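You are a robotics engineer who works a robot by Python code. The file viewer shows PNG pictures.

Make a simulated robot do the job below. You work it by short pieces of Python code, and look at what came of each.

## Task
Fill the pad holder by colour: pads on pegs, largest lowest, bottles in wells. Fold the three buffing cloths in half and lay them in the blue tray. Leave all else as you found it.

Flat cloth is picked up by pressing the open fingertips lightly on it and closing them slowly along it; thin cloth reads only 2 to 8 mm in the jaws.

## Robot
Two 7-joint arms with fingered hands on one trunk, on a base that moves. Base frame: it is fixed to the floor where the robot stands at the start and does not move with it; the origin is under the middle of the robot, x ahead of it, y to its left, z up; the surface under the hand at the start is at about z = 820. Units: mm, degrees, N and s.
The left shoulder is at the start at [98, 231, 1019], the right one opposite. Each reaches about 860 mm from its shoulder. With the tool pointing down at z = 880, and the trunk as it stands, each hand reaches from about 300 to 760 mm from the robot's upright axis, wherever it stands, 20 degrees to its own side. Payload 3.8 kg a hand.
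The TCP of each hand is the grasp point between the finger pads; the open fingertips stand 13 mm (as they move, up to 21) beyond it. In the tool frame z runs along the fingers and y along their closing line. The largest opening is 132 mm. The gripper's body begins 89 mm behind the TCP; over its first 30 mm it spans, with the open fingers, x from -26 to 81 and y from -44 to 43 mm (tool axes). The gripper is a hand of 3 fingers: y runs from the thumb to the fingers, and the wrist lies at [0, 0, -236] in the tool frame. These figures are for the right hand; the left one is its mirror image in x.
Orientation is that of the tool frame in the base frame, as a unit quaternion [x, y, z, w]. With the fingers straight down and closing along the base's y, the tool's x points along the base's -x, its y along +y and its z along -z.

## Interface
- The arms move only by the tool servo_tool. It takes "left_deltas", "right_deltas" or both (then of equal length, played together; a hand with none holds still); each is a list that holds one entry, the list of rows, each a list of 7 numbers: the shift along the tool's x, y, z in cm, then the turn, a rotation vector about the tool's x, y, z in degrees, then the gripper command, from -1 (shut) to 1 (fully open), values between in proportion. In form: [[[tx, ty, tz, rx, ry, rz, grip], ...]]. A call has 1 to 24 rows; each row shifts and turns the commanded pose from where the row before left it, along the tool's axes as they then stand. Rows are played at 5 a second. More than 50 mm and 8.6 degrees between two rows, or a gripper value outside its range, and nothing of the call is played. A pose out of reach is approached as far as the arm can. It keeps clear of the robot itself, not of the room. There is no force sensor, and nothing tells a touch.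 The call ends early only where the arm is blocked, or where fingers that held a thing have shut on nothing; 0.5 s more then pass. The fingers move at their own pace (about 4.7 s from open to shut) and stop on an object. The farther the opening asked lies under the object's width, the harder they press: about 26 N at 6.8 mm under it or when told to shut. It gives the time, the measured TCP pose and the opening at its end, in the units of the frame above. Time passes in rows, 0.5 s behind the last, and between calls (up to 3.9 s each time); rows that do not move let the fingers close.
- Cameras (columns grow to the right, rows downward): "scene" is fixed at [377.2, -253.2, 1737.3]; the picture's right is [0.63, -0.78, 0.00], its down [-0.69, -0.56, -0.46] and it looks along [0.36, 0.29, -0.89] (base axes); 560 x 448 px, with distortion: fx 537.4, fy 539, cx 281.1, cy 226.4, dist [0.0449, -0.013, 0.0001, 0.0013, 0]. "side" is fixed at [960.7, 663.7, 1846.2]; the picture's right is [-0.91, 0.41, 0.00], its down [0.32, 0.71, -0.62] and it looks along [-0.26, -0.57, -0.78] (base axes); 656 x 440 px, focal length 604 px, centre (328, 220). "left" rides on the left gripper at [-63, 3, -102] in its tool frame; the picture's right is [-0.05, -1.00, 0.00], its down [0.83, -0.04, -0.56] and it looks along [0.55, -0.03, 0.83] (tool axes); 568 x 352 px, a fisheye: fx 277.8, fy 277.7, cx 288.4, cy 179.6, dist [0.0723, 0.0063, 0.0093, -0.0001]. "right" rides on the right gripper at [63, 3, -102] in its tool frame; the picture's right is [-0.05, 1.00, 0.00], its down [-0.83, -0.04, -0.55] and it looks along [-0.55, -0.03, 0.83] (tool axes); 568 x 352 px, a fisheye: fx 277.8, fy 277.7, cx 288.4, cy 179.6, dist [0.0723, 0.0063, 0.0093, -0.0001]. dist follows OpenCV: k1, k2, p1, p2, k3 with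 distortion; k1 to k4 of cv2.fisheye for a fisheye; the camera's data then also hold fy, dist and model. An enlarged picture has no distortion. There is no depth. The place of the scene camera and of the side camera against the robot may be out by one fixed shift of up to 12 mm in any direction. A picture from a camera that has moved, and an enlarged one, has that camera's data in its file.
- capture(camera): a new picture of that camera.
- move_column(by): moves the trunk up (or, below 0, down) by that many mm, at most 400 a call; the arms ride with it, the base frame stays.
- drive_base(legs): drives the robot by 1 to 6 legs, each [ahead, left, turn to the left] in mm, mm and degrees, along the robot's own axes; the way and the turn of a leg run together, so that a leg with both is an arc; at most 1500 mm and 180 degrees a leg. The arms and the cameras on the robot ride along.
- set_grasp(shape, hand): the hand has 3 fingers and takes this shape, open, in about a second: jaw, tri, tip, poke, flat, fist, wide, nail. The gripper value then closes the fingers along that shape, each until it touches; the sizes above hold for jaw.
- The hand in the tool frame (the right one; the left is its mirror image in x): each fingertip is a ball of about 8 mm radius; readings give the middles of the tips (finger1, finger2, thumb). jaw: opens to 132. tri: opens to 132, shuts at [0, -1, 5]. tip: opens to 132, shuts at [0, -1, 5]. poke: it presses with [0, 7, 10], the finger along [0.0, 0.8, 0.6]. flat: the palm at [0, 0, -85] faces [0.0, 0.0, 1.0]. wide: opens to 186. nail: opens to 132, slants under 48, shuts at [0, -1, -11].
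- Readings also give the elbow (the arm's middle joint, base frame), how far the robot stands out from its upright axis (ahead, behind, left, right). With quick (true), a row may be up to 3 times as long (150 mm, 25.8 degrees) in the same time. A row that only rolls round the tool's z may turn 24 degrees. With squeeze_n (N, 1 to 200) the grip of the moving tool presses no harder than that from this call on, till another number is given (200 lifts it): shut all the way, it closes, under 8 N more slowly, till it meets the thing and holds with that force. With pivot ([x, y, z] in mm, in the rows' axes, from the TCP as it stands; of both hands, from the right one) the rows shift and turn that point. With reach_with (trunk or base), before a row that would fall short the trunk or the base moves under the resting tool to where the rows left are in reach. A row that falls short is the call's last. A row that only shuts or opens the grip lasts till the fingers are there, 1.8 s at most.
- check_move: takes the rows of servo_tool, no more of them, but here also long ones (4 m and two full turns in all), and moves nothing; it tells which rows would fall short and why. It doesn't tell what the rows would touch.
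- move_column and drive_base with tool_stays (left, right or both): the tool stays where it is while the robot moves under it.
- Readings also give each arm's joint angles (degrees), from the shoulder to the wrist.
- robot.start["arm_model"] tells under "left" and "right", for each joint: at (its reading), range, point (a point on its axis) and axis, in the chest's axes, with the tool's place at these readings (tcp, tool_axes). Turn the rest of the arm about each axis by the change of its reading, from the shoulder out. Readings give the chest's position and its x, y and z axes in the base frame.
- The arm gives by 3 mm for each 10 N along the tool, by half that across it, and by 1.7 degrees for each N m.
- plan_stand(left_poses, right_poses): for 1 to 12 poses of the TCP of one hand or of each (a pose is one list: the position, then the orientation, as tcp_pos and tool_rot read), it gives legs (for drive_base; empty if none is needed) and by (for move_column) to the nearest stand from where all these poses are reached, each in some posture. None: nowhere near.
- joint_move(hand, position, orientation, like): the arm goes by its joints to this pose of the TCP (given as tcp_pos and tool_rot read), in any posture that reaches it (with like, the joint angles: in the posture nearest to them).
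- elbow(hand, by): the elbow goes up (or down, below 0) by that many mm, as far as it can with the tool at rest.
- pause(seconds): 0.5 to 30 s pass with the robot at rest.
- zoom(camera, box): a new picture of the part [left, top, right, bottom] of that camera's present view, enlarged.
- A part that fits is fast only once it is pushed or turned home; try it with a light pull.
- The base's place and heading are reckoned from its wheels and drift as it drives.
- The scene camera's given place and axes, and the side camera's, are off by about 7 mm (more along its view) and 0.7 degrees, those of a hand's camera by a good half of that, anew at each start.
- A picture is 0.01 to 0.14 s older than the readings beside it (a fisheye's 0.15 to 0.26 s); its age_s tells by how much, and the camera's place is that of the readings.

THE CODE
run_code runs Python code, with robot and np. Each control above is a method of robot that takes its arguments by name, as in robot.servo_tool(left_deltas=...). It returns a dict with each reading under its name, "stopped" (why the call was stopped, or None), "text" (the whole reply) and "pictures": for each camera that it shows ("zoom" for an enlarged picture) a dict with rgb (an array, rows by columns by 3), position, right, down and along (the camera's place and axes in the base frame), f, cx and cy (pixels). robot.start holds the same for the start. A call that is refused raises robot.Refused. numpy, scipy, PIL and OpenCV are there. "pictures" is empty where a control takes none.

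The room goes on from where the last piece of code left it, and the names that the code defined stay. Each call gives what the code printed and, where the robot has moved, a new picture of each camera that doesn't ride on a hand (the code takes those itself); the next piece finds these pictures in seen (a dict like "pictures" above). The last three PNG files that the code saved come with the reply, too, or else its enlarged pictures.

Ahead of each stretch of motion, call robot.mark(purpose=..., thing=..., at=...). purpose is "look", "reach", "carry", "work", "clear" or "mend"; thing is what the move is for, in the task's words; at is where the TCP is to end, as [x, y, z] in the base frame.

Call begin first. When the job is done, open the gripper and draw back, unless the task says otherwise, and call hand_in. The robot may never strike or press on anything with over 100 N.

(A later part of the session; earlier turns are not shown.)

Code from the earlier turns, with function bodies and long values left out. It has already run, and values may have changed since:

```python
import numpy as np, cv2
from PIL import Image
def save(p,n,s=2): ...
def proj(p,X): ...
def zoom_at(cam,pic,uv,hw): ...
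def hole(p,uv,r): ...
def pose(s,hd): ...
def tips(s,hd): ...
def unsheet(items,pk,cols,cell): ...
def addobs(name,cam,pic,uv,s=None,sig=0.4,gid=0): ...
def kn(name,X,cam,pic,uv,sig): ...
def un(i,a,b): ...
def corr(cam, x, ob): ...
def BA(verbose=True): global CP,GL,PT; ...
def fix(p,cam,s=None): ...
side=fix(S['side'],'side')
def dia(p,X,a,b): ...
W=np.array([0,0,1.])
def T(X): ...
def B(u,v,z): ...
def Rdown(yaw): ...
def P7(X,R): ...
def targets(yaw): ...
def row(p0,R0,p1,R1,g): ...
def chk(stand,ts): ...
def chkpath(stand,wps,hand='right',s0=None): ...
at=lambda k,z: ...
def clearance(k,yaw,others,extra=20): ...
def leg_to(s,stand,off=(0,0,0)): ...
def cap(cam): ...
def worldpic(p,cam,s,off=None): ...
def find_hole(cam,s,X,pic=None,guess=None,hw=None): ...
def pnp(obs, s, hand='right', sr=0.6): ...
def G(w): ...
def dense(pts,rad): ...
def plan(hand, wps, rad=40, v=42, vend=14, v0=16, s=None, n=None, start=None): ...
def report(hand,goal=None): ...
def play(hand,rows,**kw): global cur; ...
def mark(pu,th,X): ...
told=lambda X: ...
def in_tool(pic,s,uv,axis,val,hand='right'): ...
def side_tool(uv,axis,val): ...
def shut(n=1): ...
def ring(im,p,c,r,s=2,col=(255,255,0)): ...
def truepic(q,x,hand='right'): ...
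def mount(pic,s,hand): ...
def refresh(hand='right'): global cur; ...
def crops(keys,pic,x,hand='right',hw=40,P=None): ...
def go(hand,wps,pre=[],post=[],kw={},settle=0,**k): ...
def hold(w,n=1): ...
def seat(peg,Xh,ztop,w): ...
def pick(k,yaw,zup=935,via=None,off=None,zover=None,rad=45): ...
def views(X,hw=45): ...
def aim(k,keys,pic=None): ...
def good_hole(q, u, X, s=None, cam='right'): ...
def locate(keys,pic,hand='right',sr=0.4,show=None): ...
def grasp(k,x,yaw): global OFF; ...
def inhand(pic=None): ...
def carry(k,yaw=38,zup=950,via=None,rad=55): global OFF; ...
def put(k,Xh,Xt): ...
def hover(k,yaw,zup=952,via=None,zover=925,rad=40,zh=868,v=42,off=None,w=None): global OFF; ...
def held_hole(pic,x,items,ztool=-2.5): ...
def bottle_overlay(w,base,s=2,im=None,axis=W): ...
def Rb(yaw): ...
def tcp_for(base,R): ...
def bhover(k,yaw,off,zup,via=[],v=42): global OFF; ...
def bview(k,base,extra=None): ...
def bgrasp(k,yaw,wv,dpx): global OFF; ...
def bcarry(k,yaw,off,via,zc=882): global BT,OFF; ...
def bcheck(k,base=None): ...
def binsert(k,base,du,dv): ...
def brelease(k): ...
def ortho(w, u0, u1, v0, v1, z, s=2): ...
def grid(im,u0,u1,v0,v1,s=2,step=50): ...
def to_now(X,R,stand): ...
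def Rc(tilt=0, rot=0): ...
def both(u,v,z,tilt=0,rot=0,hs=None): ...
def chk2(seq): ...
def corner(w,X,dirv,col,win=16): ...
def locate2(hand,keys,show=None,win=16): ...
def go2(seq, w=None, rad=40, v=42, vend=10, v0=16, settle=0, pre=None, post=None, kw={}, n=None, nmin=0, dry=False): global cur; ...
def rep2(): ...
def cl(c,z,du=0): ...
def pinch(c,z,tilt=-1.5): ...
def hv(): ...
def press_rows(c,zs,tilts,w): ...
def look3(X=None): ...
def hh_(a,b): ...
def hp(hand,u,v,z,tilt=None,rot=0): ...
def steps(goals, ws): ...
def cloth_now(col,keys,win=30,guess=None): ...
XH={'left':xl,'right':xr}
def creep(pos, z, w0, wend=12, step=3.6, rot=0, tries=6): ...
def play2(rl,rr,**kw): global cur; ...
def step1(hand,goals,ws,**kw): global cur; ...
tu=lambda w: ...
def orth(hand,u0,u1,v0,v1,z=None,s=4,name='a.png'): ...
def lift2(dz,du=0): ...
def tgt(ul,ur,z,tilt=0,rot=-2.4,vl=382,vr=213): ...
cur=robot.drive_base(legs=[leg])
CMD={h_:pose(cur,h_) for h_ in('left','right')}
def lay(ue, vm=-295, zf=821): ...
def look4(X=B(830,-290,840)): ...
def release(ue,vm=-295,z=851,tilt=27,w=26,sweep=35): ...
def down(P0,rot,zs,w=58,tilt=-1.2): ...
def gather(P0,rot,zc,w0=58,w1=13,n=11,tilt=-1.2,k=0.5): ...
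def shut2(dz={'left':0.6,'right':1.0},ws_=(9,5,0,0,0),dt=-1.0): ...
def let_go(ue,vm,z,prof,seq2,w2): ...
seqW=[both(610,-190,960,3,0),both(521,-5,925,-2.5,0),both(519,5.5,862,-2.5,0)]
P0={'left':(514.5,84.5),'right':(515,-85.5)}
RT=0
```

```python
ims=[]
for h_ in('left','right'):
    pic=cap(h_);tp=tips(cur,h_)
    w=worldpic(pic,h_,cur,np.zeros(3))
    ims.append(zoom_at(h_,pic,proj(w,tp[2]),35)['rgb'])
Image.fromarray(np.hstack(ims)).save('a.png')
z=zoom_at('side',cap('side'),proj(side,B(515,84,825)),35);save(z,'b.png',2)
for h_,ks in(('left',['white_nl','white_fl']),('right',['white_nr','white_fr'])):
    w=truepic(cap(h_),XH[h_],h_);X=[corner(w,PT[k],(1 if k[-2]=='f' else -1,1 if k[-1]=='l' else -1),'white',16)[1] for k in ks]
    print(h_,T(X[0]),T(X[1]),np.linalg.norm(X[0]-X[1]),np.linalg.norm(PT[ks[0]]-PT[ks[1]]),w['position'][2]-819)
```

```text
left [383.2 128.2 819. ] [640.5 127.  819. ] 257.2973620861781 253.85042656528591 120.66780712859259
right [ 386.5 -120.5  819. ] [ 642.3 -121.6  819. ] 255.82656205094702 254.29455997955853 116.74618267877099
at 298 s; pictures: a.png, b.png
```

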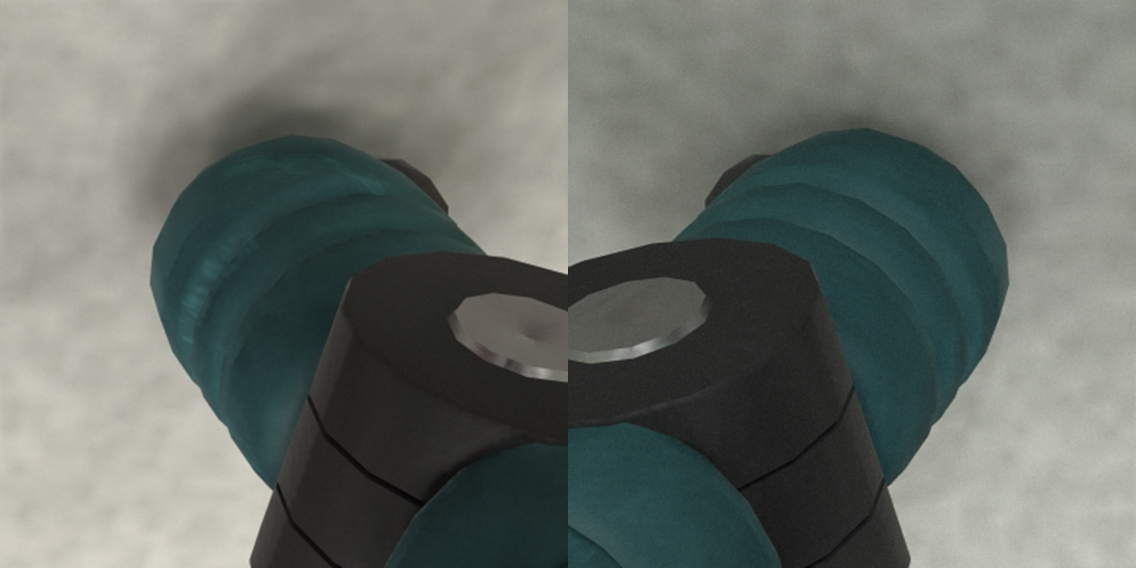

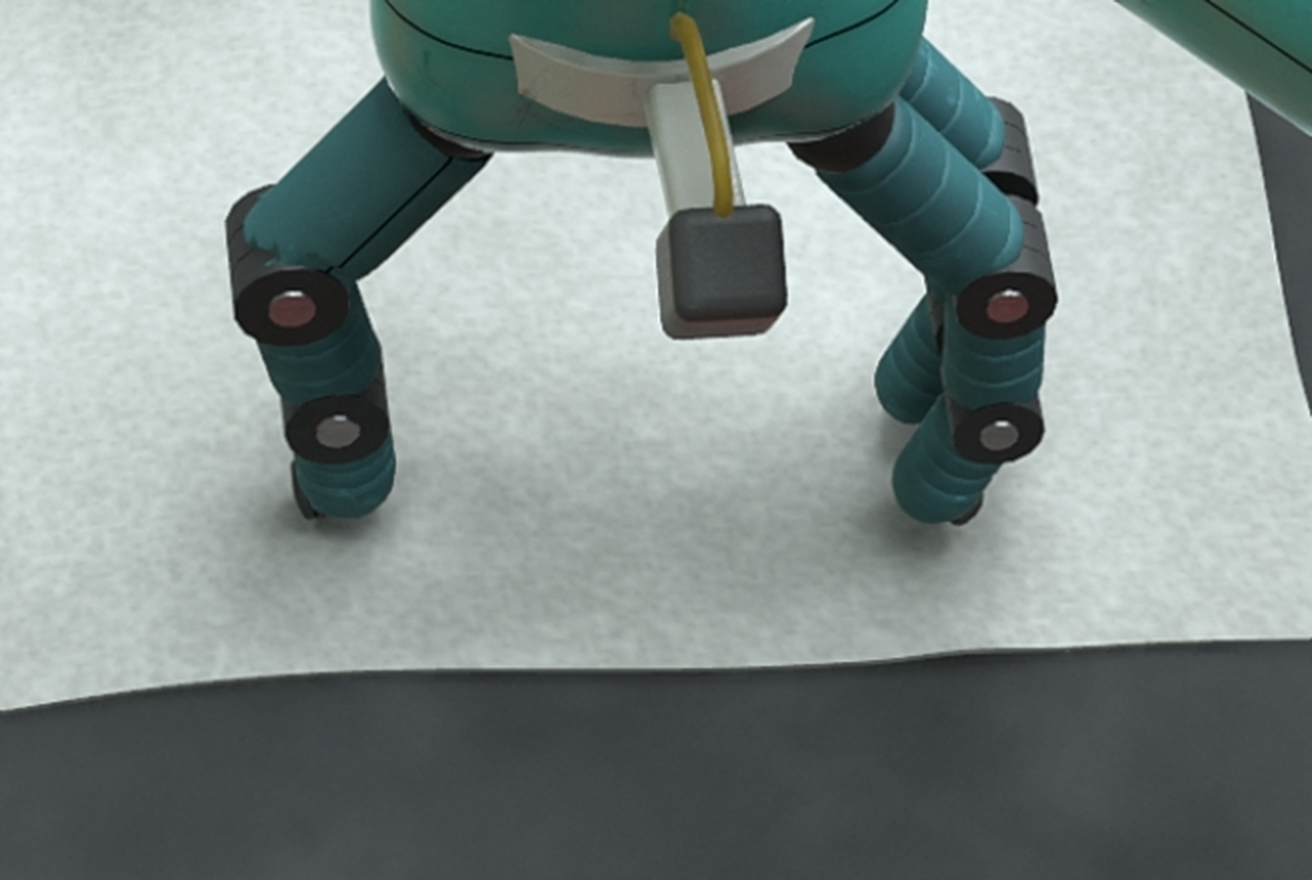

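```python
mark('work','white buffing cloth',B(493,0,833))
zc={'left':830.7,'right':832.8}
def sweep(P,zc,w0,w1,n,k,t0,t1,dz=0,pre=0,rot=0):
    rows={}
    for h_ in P:
        rows[h_]=[]
        for i in range(-pre,n):
            f=max(0,(i+1)/n);w_=w0+(w1-w0)*f;kk=k[h_] if isinstance(k,dict) else k
            g1=hp(h_,P[h_][0]-(w0-w_)*kk,P[h_][1],zc[h_]+dz*f,tilt=t0+(t1-t0)*f,rot=rot)
            rows[h_].append([float(a) for a in row(*CMD[h_],*g1,G(w_))]);CMD[h_]=g1
    play2(rows['left'],rows['right'],squeeze_n=200)
    if cur['stopped']:
        for h_ in CMD: CMD[h_]=pose(cur,h_)
    rep2()
sweep(P0,zc,86,42,11,0.5,-2.5,-2.8,dz=-0.2,pre=2)
orth('left',370,670,-30,160,s=3.6)
orth('right',370,670,-150,40,s=3.6,name='b.png')
z=zoom_at('side',cap('side'),proj(side,B(515,40,825)),55);save(z,'c.png',2)
```

```text
left t 301.4 [492.6  84.4 833.5] open 40.0 tips [[-11.0, 26.8, 4.4], [12.0, 27.7, 4.3], [0.6, -28.1, 3.1]] j [168.2, 120.1, -125.7, 144.0, -76.0, 93.4, 54.6] err [ 0.1 -0.1  3. ] 0.29
right t 301.4 [494.1 -85.8 833.8] open 41.4 tips [[11.9, 27.7, 4.5], [-11.7, 27.8, 5.1], [0.5, -29.2, 3.5]] j [140.6, 18.6, -80.5, 99.4, -72.3, 81.8, 110.2] err [ 1.1 -0.3  1.2] 0.84
at 301 s; pictures: scene, side, a.png, b.png, c.png
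```

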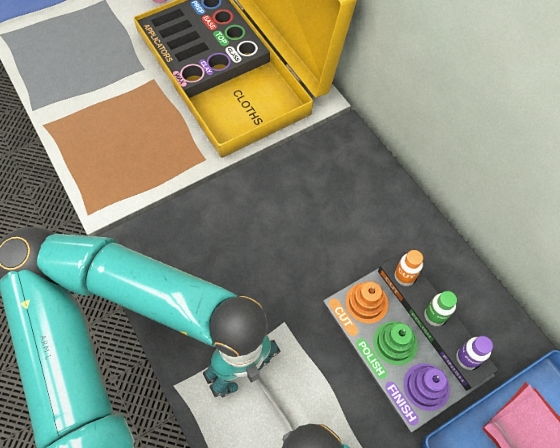

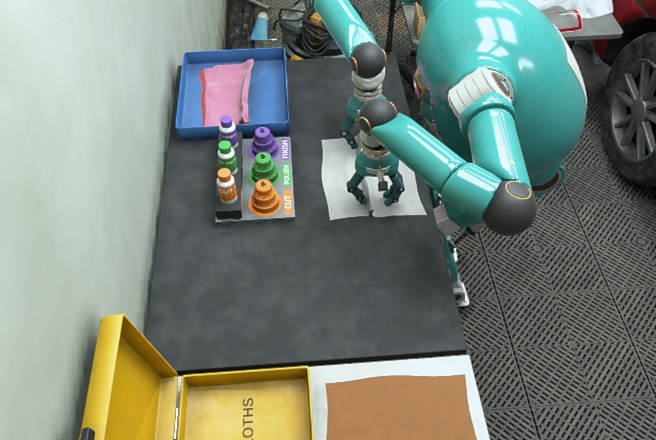

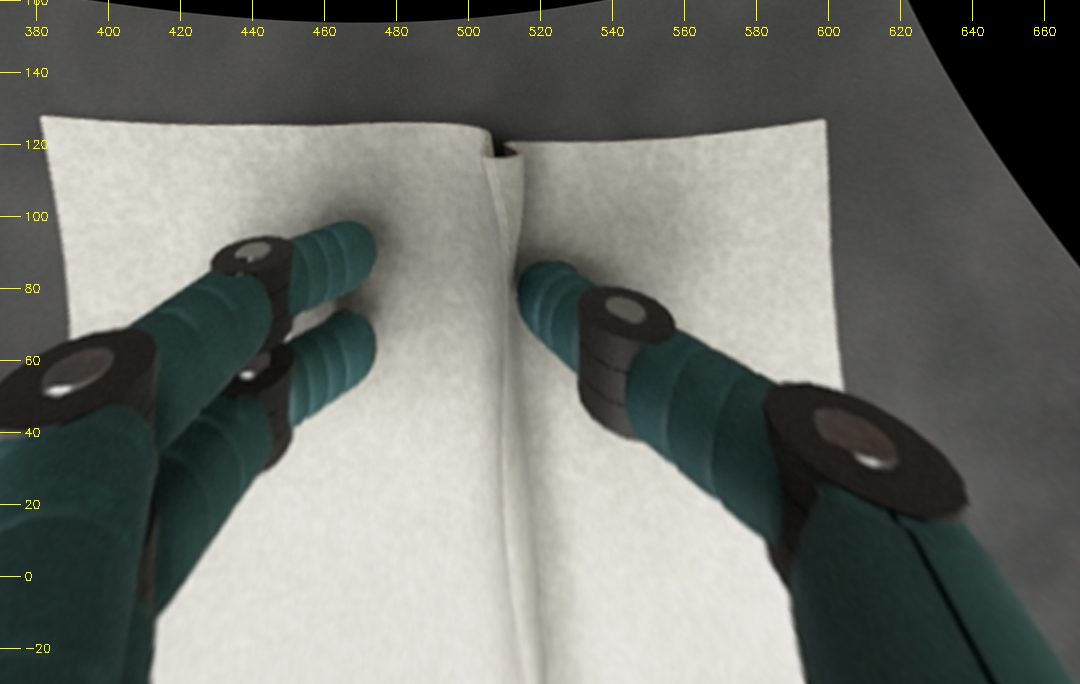

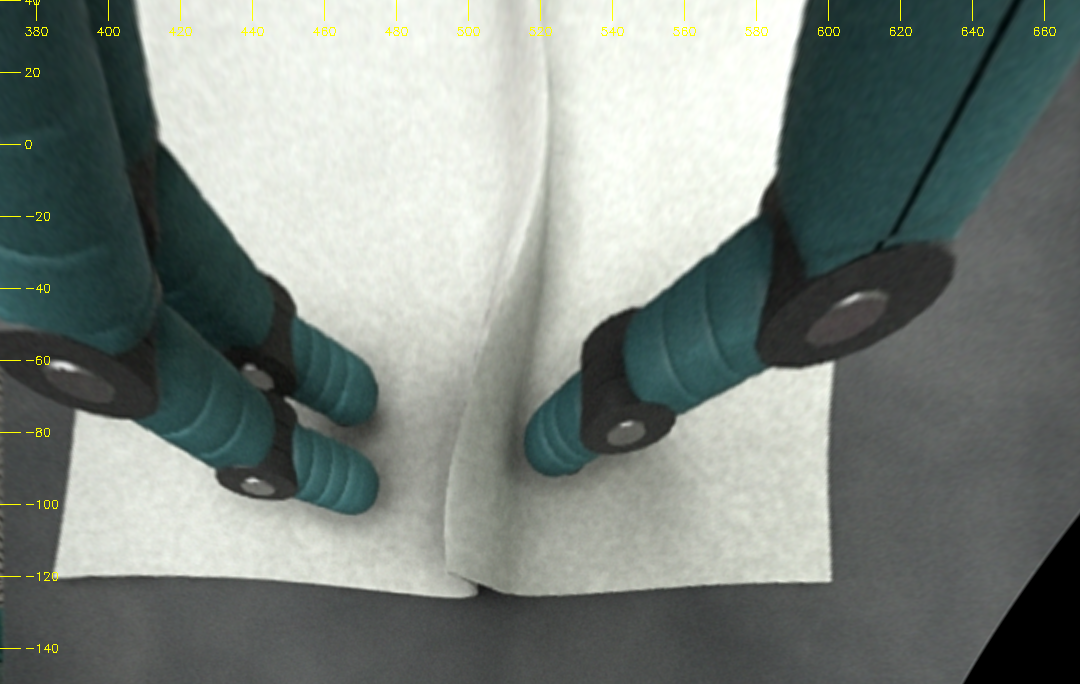

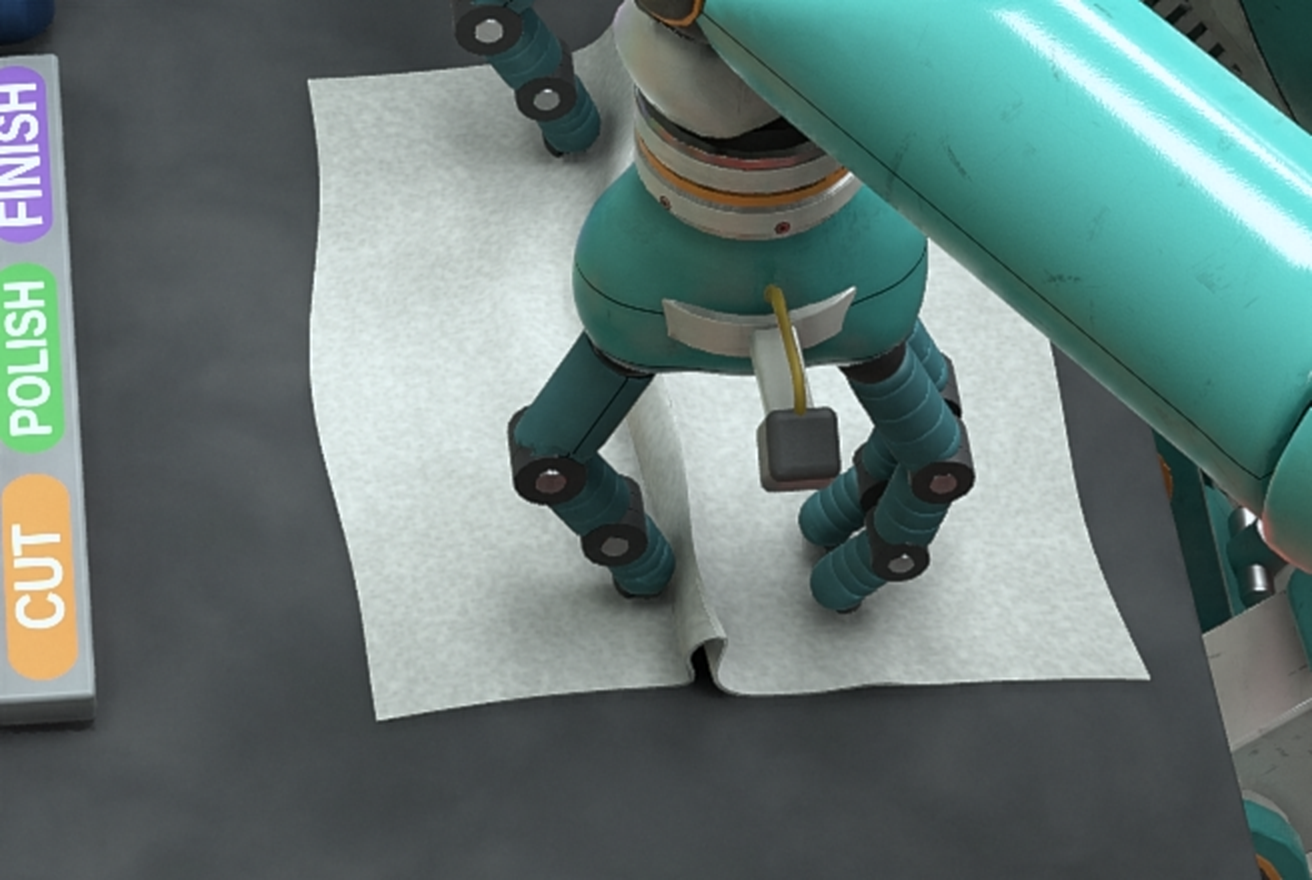

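```python
mark('work','white buffing cloth',B(508,0,833))
P2={'left':(493.5,84.5),'right':(493.5,-85.5)};zc2={'left':830.7,'right':832.6}
sweep(P2,zc2,42,12,8,-0.5,1.2,1.2,dz=0,pre=2)
orth('left',370,670,-30,160,s=3.6)
orth('right',370,670,-150,40,s=3.6,name='b.png')
z=zoom_at('side',cap('side'),proj(side,B(515,40,825)),55);save(z,'c.png',2)
```

```text
left t 302.1 [493.1  84.4 833.9] open 41.0 tips [[-12.0, 28.7, 5.2], [11.9, 29.0, 5.0], [0.1, -28.5, 3.9]] j [168.2, 120.2, -125.6, 144.0, -76.0, 93.4, 54.6] err [-15.4  -0.1   3.2] 4.14
right t 302.1 [493.8 -85.8 834.1] open 42.1 tips [[12.0, 28.3, 5.0], [-11.4, 29.2, 5.4], [0.0, -30.7, 5.1]] j [142.2, 18.2, -81.2, 101.2, -74.3, 81.4, 112.7] err [-14.7  -0.3   1.5] 0.37
at 302 s; pictures: scene, side, a.png, b.png, c.png
```

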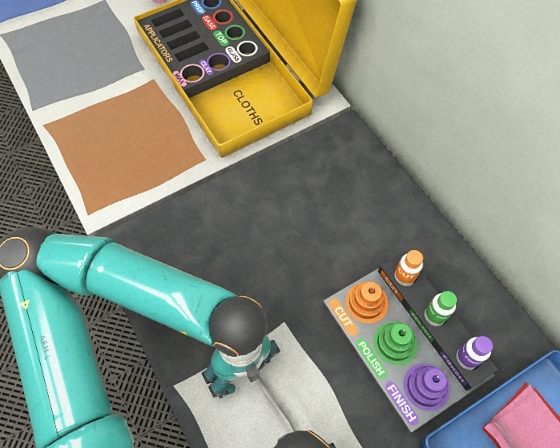

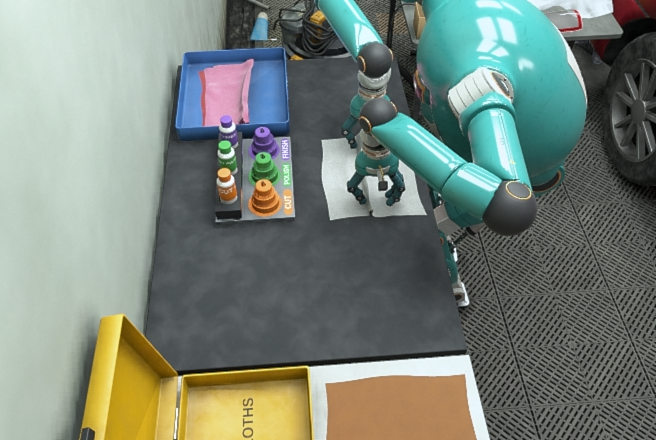

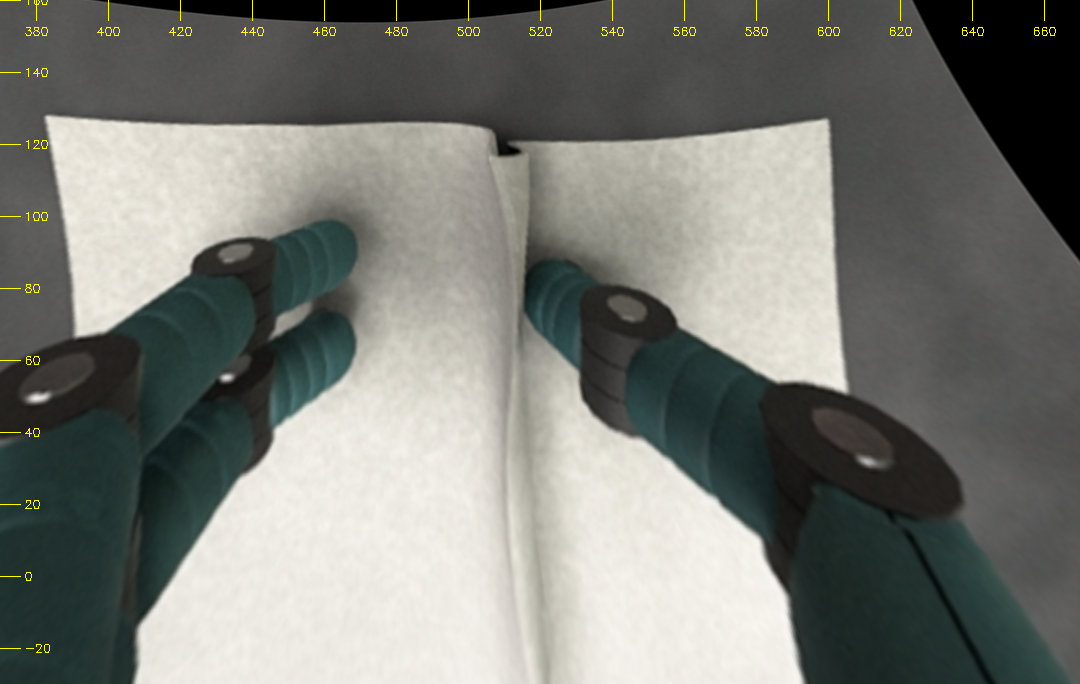

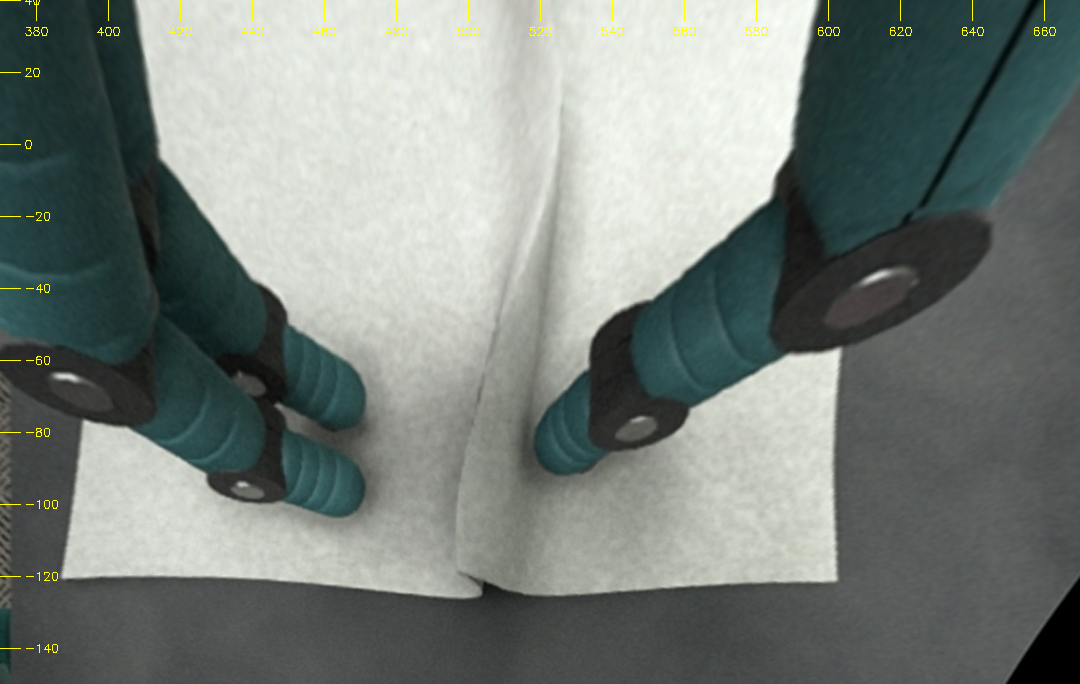

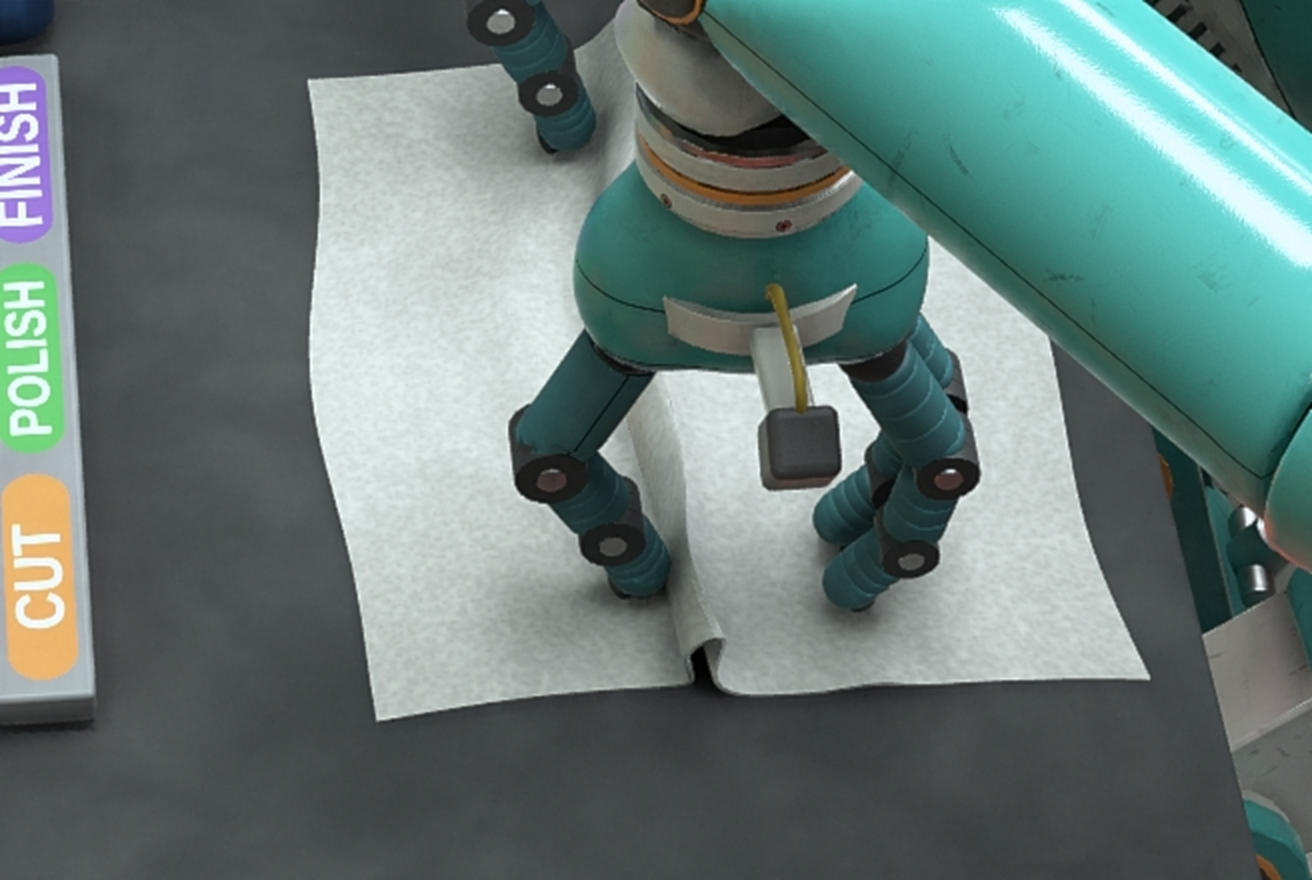

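```python
import re
print(cur['text'][:400])
def aim_z(h_):
    zs=[]
    for d in np.arange(0,1,0.2):
        t=robot.check_move(**{h_+'_deltas':[[[0,-0.3,-d/10,0,0,0,G(42)]]]})['text']
        a=np.array(eval(re.search(r'\[\[.*\]\]',t).group(0)));zs.append(a[:,2]-d)
    return np.mean(zs,0)
for h_ in('left','right'): print(h_,aim_z(h_),tips(cur,h_)[:,2])
```

```text
clock: 302.1
left_tcp_pos: [494.5, -82.5, 834.9]
left_tool_rot: [-0.568, 0.822, 0.02, -0.016]
left_grip_width: 41.0
left_shape: jaw
left_fingertips: [[-12.0, 28.7, 5.2], [11.9, 29.0, 5.0], [0.1, -28.5, 3.9]]
left_joint angles: [168.2, 120.2, -125.6, 144.0, -76.0, 93.4, 54.6]
left_elbow: [402.2, 194.1, 1055.2]
left hand out of reach, approached as far as the arm can: row 1 (row 1: joint 1, 4 at its
left [830.6 830.6 828.6] [831.1 831.4 829.5]
right [828.  828.  829.4] [829.8 829.3 831. ]
at 302 s; pictures: scene, side
```

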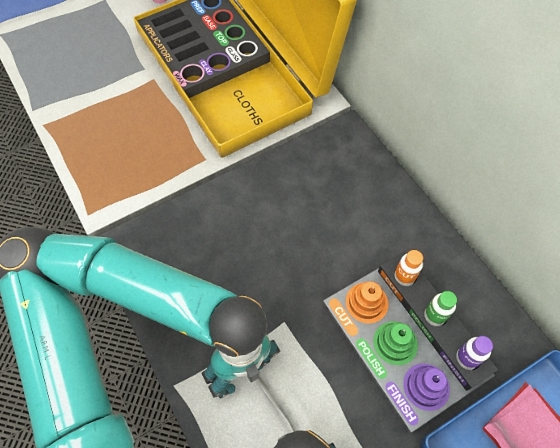

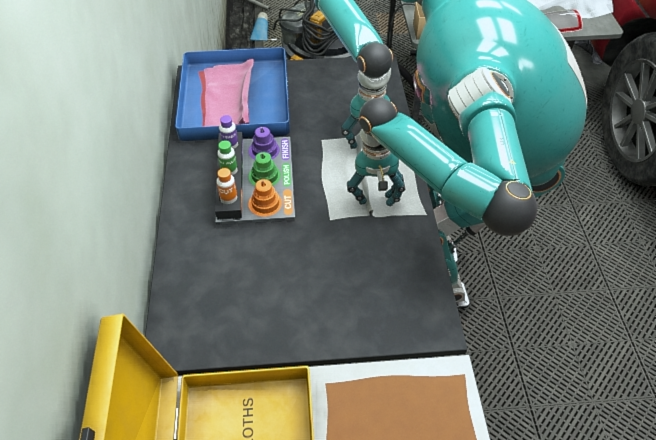

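```python
pL,RL=pose(cur,'left');CMD['left']=(pL-0.75*W,RL);CMD['right']=hp('right',493.5,-85.5,832.6,tilt=1.2)
du=np.cumsum([2.8,2.6,2.4,2.0,1.8,1.7,1.6,1.5]);n=8
rows={'left':[],'right':[]};C=dict(CMD)
for i in range(n):
    w_=42-30*(i+1)/n
    g={'left':hp('left',493.3+du[i],84.6,832.0+0.6*i/7,tilt=-2.8+0.215*du[i]),'right':hp('right',493.5+15*(i+1)/n,-85.5,832.6,tilt=1.2)}
    for h_ in g: rows[h_].append([float(a) for a in row(*C[h_],*g[h_],G(w_))]);C[h_]=g[h_]
t=robot.check_move(left_deltas=[rows['left']],right_deltas=[rows['right']])['text'];print(t[:300])
if 'every row is in reach' in t:
    mark('work','white buffing cloth',B(509,0,833))
    play2(rows['left'],rows['right']);CMD=C
    if cur['stopped']: CMD={h_:pose(cur,h_) for h_ in CMD}
    rep2()
    orth('left',370,670,-30,160,s=3.6)
    orth('right',370,670,-150,40,s=3.6,name='b.png')
    z=zoom_at('side',cap('side'),proj(side,B(515,40,825)),55);save(z,'c.png',2)
```

```text
every row is in reach
left fingertips at the last pose, as now bent (base frame): [[488.0, -67.0, 828.0], [480.0, -89.0, 828.0], [538.0, -98.0, 830.0]]
right fingertips at the last pose, as now bent (base frame): [[423.0, -253.0, 828.0], [431.0, -231.0, 828.0], [483.0, -263.0, 830.0]]
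left t 304.2 [510.1  84.5 832.5] open 7.6 tips [[-12.6, 8.0, 2.3], [12.3, 7.7, 2.9], [0.0, -5.7, 1.1]] j [167.3, 119.1, -125.3, 143.5, -78.8, 90.8, 54.6] err [ 0.4 -0.1 -0.1] 0.42
right t 304.2 [509.4 -85.5 832.7] open 9.4 tips [[12.9, 8.7, 4.2], [-12.2, 9.6, 3.9], [0.1, -9.8, 1.4]] j [141.6, 18.7, -81.6, 99.3, -74.7, 81.8, 110.3] err [ 0.9 -0.   0.1] 0.39
at 305 s; pictures: scene, side, a.png, b.png, c.png
```

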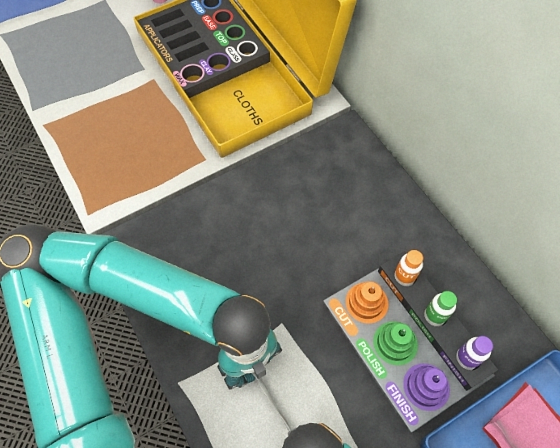

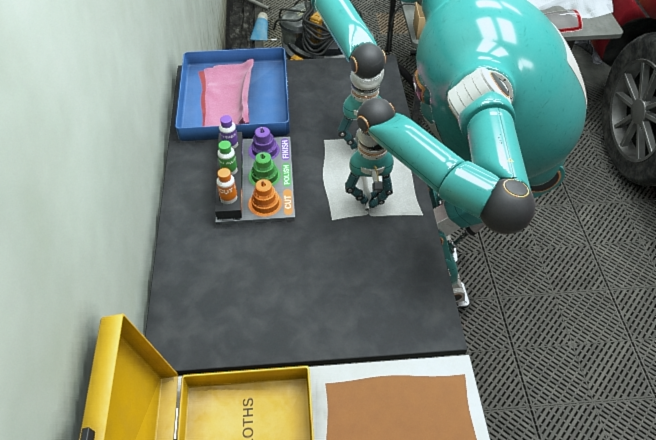

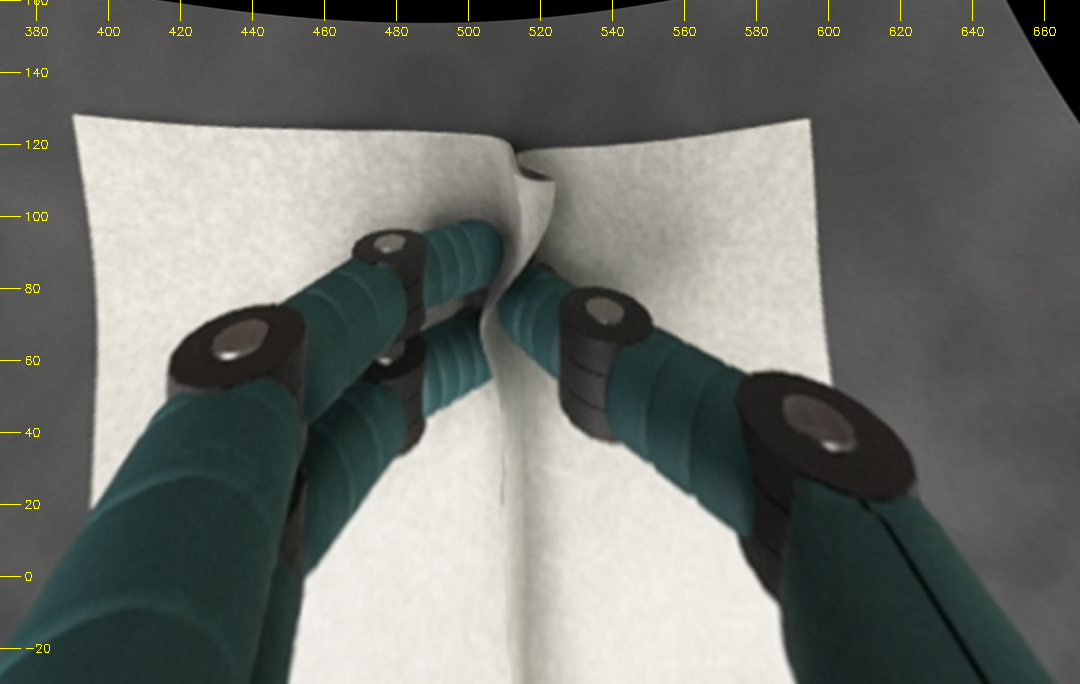

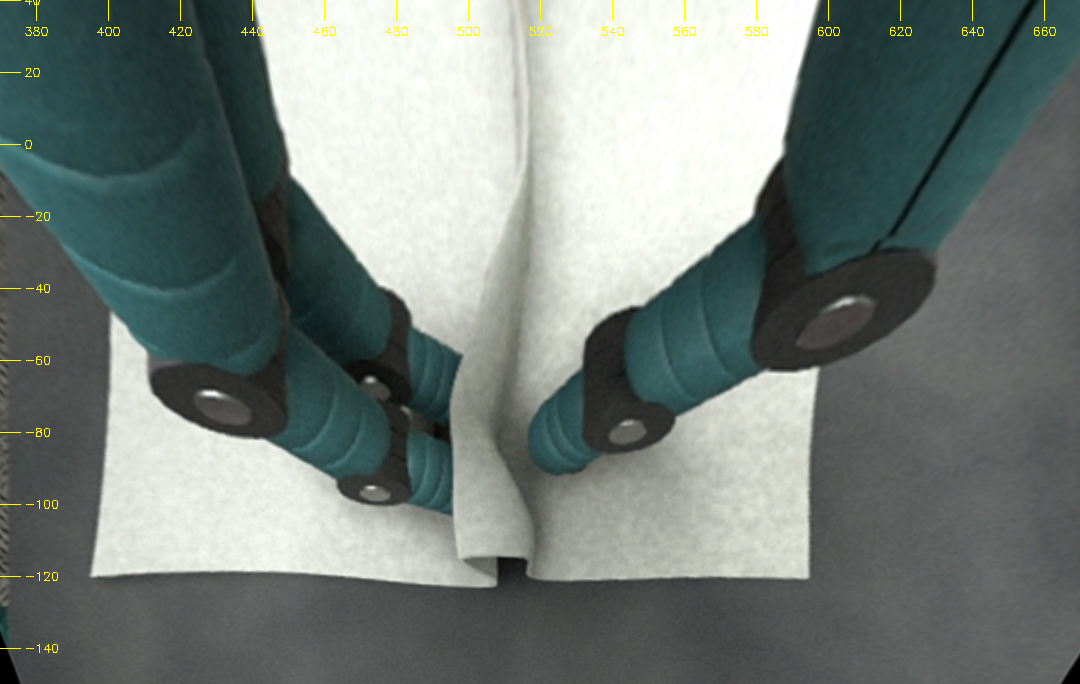

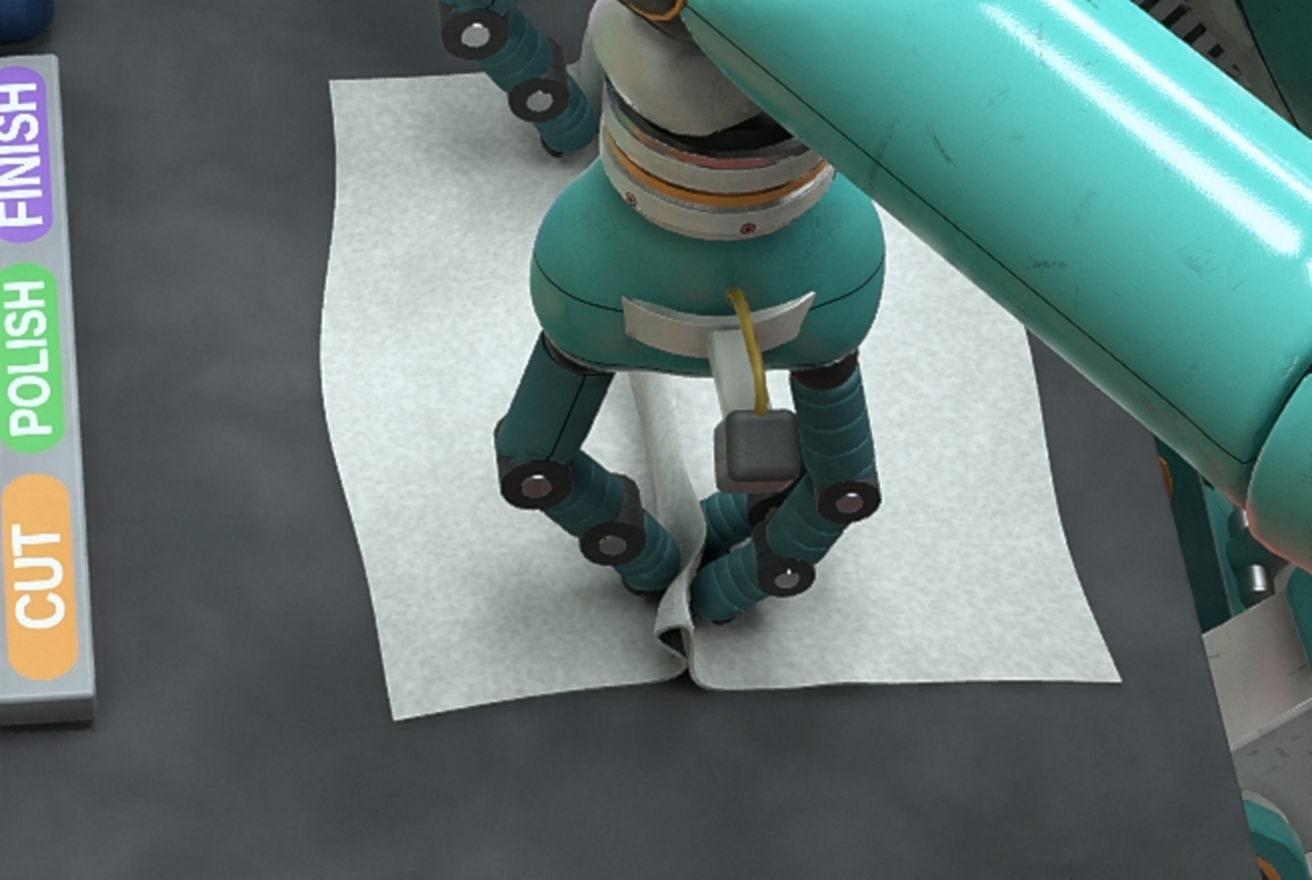

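```python
def both_rows(seq,vv={'left':84.6,'right':-85.5},dzh={'left':0,'right':0.5},**kw):
    global CMD
    rows={'left':[],'right':[]};C=dict(CMD)
    for u,z,tl,w_ in seq:
        for h_ in rows:
            g=hp(h_,u,vv[h_],z+dzh[h_],tilt=tl);rows[h_].append([float(a) for a in row(*C[h_],*g,G(w_))]);C[h_]=g
    t=robot.check_move(left_deltas=[rows['left']],right_deltas=[rows['right']])['text']
    if 'every row is in reach' not in t: print(t);raise RuntimeError('reach')
    play2(rows['left'],rows['right'],**kw);CMD=C
    if cur['stopped']: CMD={h_:pose(cur,h_) for h_ in CMD}
    rep2()
seq=[(509.5,837,0.3,12),(509,838.5,-0.3,60),(508.5,839,-0.9,60),(508,839,-1.4,60),(507.5,839,-1.9,60),(507,839,-2.4,60),(506.5,839,-2.8,60),(506,839,-2.8,60),(506,838,-2.8,60),(506,835.5,-2.8,60),(506,832.4,-2.8,60)]
seq+=[(508,832.3,-2.7,64),(510,832.3,-2.6,68),(512,832.3,-2.5,72),(514,832.3,-2.4,76)]
seq+=[(514,832.6,-0.3,76),(514.3,831.9,1.7,76)]
seq+=[(516.3,831.8,2,72),(518.3,831.8,2.2,68),(520.3,831.8,2.2,64),(522.3,831.7,2.2,60),(524.3,831.6,2.2,56)]
mark('mend','white buffing cloth',B(524,0,833))
both_rows(seq)
orth('left',370,670,-30,160,s=3.6)
orth('right',370,670,-150,40,s=3.6,name='b.png')
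z=zoom_at('side',cap('side'),proj(side,B(515,40,825)),55);save(z,'c.png',2)
```

```text
left t 309.6 [523.   84.7 833.5] open 62.6 tips [[-11.6, 42.7, 5.2], [11.9, 41.9, 4.8], [-0.5, -37.1, 3.9]] j [156.9, 116.7, -115.6, 142.3, -78.6, 87.6, 53.9] err [-1.3  0.1  1.9] 0.67
right t 309.6 [522.9 -85.5 834.3] open 52.6 tips [[12.1, 45.0, 5.5], [-12.0, 33.0, 4.9], [0.6, -28.5, 3.4]] j [141.3, 19.2, -81.8, 97.5, -75.1, 82.4, 107.8] err [-1.4  0.   2.2] 0.50
at 311 s; pictures: scene, side, a.png, b.png, c.png
```

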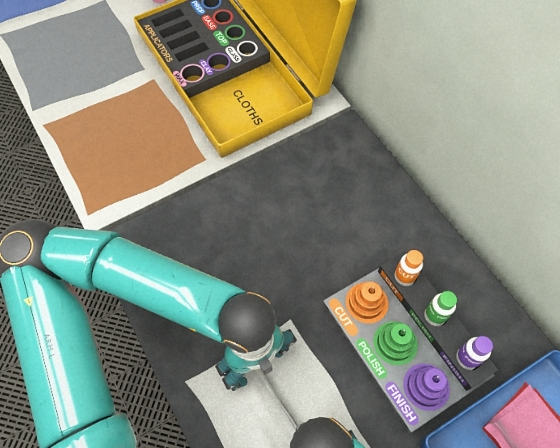

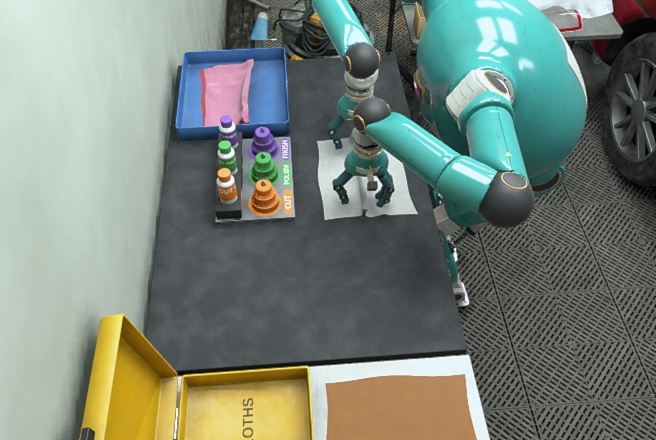

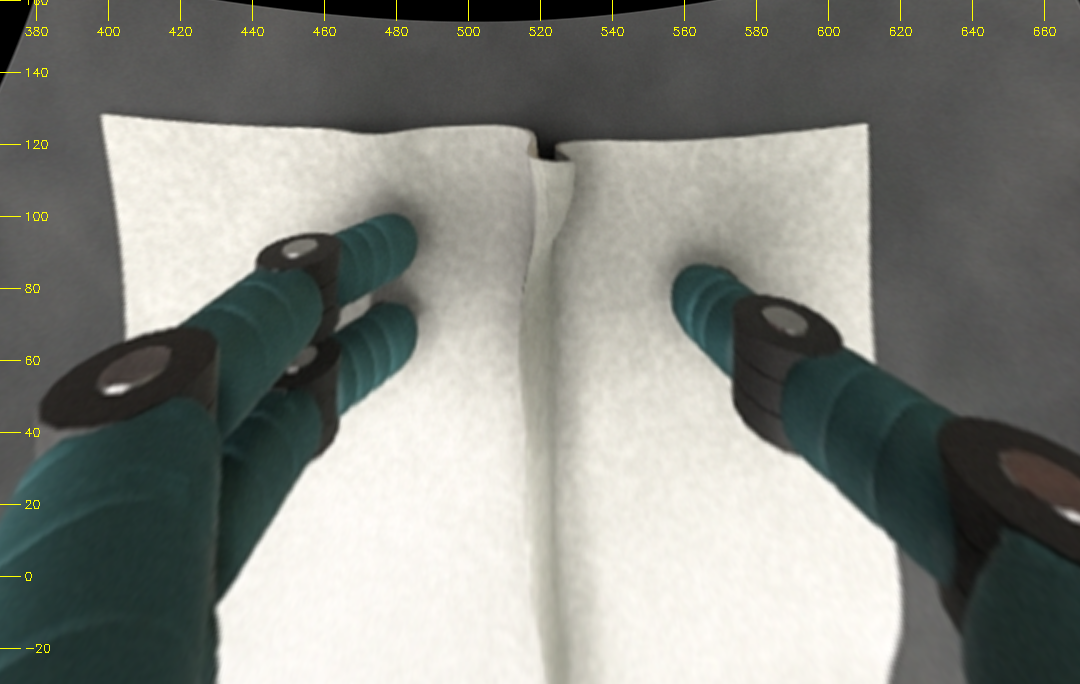

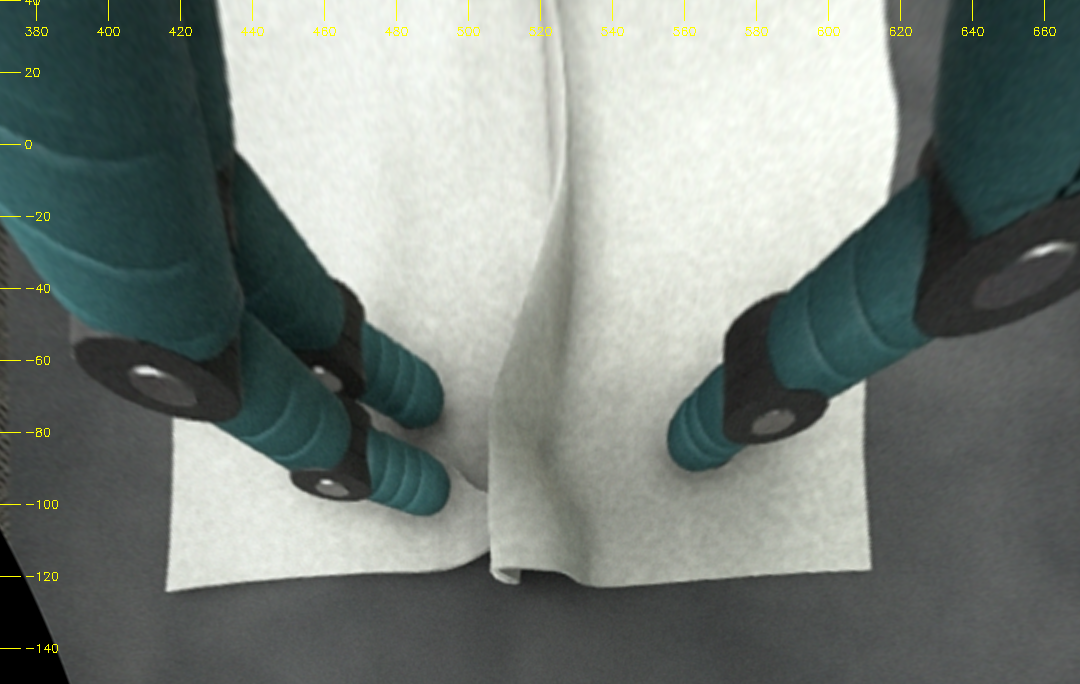

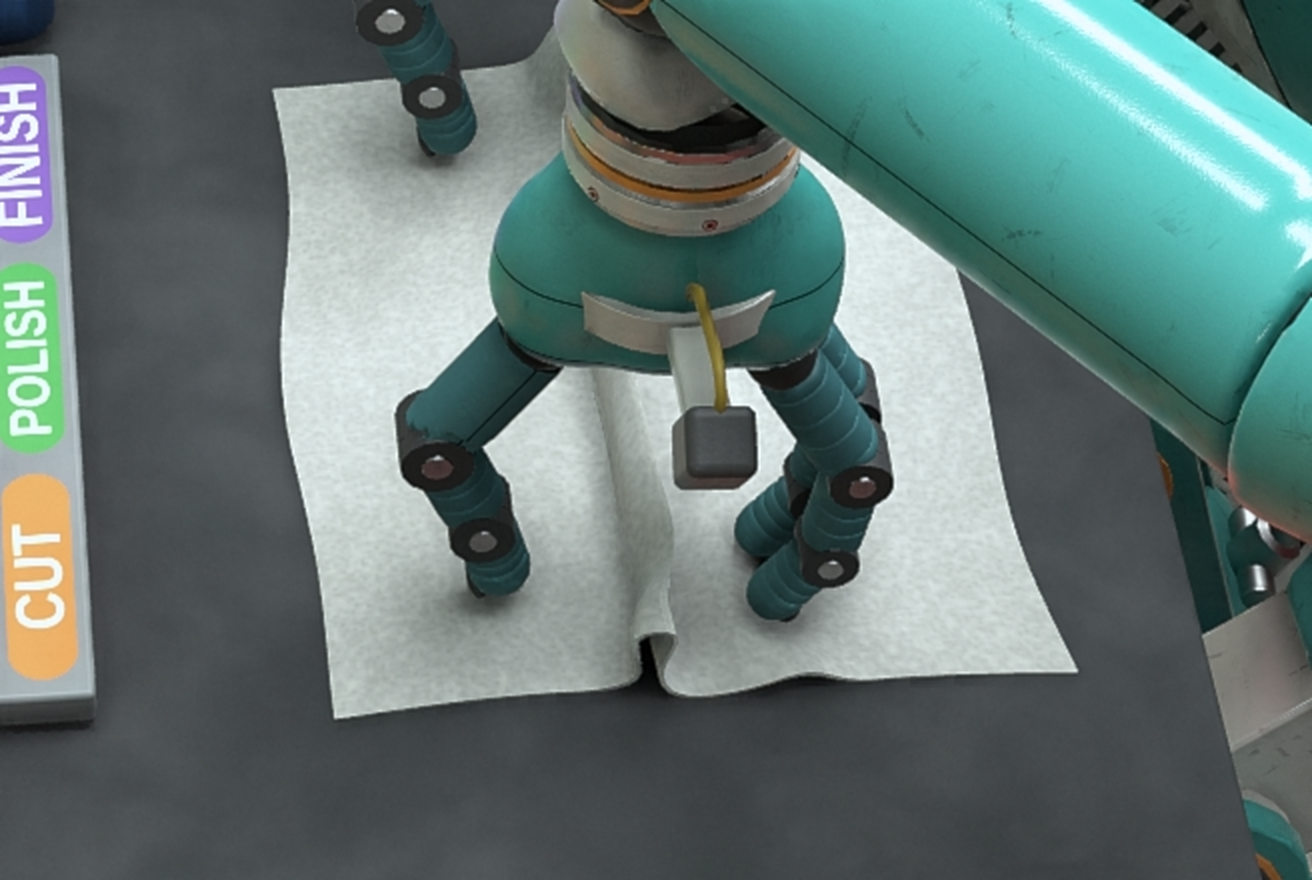

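```python
def rows2(sl,sr,vv={'left':84.6,'right':-85.5},**kw):
    global CMD
    rows={'left':[],'right':[]};C=dict(CMD)
    for h_,sq in(('left',sl),('right',sr)):
        for u,z,tl,w_ in sq:
            g=hp(h_,u,vv[h_],z,tilt=tl);rows[h_].append([float(a) for a in row(*C[h_],*g,G(w_))]);C[h_]=g
    t=robot.check_move(left_deltas=[rows['left']],right_deltas=[rows['right']])['text']
    if 'every row is in reach' not in t: print(t);raise RuntimeError('reach')
    play2(rows['left'],rows['right'],**kw);CMD=C
    if cur['stopped']: CMD={h_:pose(cur,h_) for h_ in CMD}
    rep2()
mark('mend','white buffing cloth',B(540,0,833))
n=6
rows2([(524.3+24*(i+1)/n,831.9,2.2,56) for i in range(n)],[(524.3+10*(i+1)/n,832.5,2.2,56) for i in range(n)])
orth('left',370,670,-30,160,s=3.6)
orth('right',370,670,-150,40,s=3.6,name='b.png')
z=zoom_at('side',cap('side'),proj(side,B(515,40,825)),55);save(z,'c.png',2)
```

```text
left t 312.5 [547.2  84.4 833.9] open 58.0 tips [[-12.1, 38.0, 5.7], [12.4, 36.0, 6.2], [-0.5, -37.1, 3.9]] j [155.4, 112.5, -115.7, 137.8, -78.5, 85.3, 52.8] err [-1.1 -0.2  2. ] 0.67
right t 312.5 [534.2 -85.2 834.7] open 57.2 tips [[11.7, 40.8, 5.5], [-11.6, 34.0, 4.9], [0.4, -37.6, 4.0]] j [140.9, 19.4, -82.0, 95.9, -75.2, 82.8, 105.9] err [-0.1  0.3  2.2] 0.35
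at 313 s; pictures: scene, side, a.png, b.png, c.png
```

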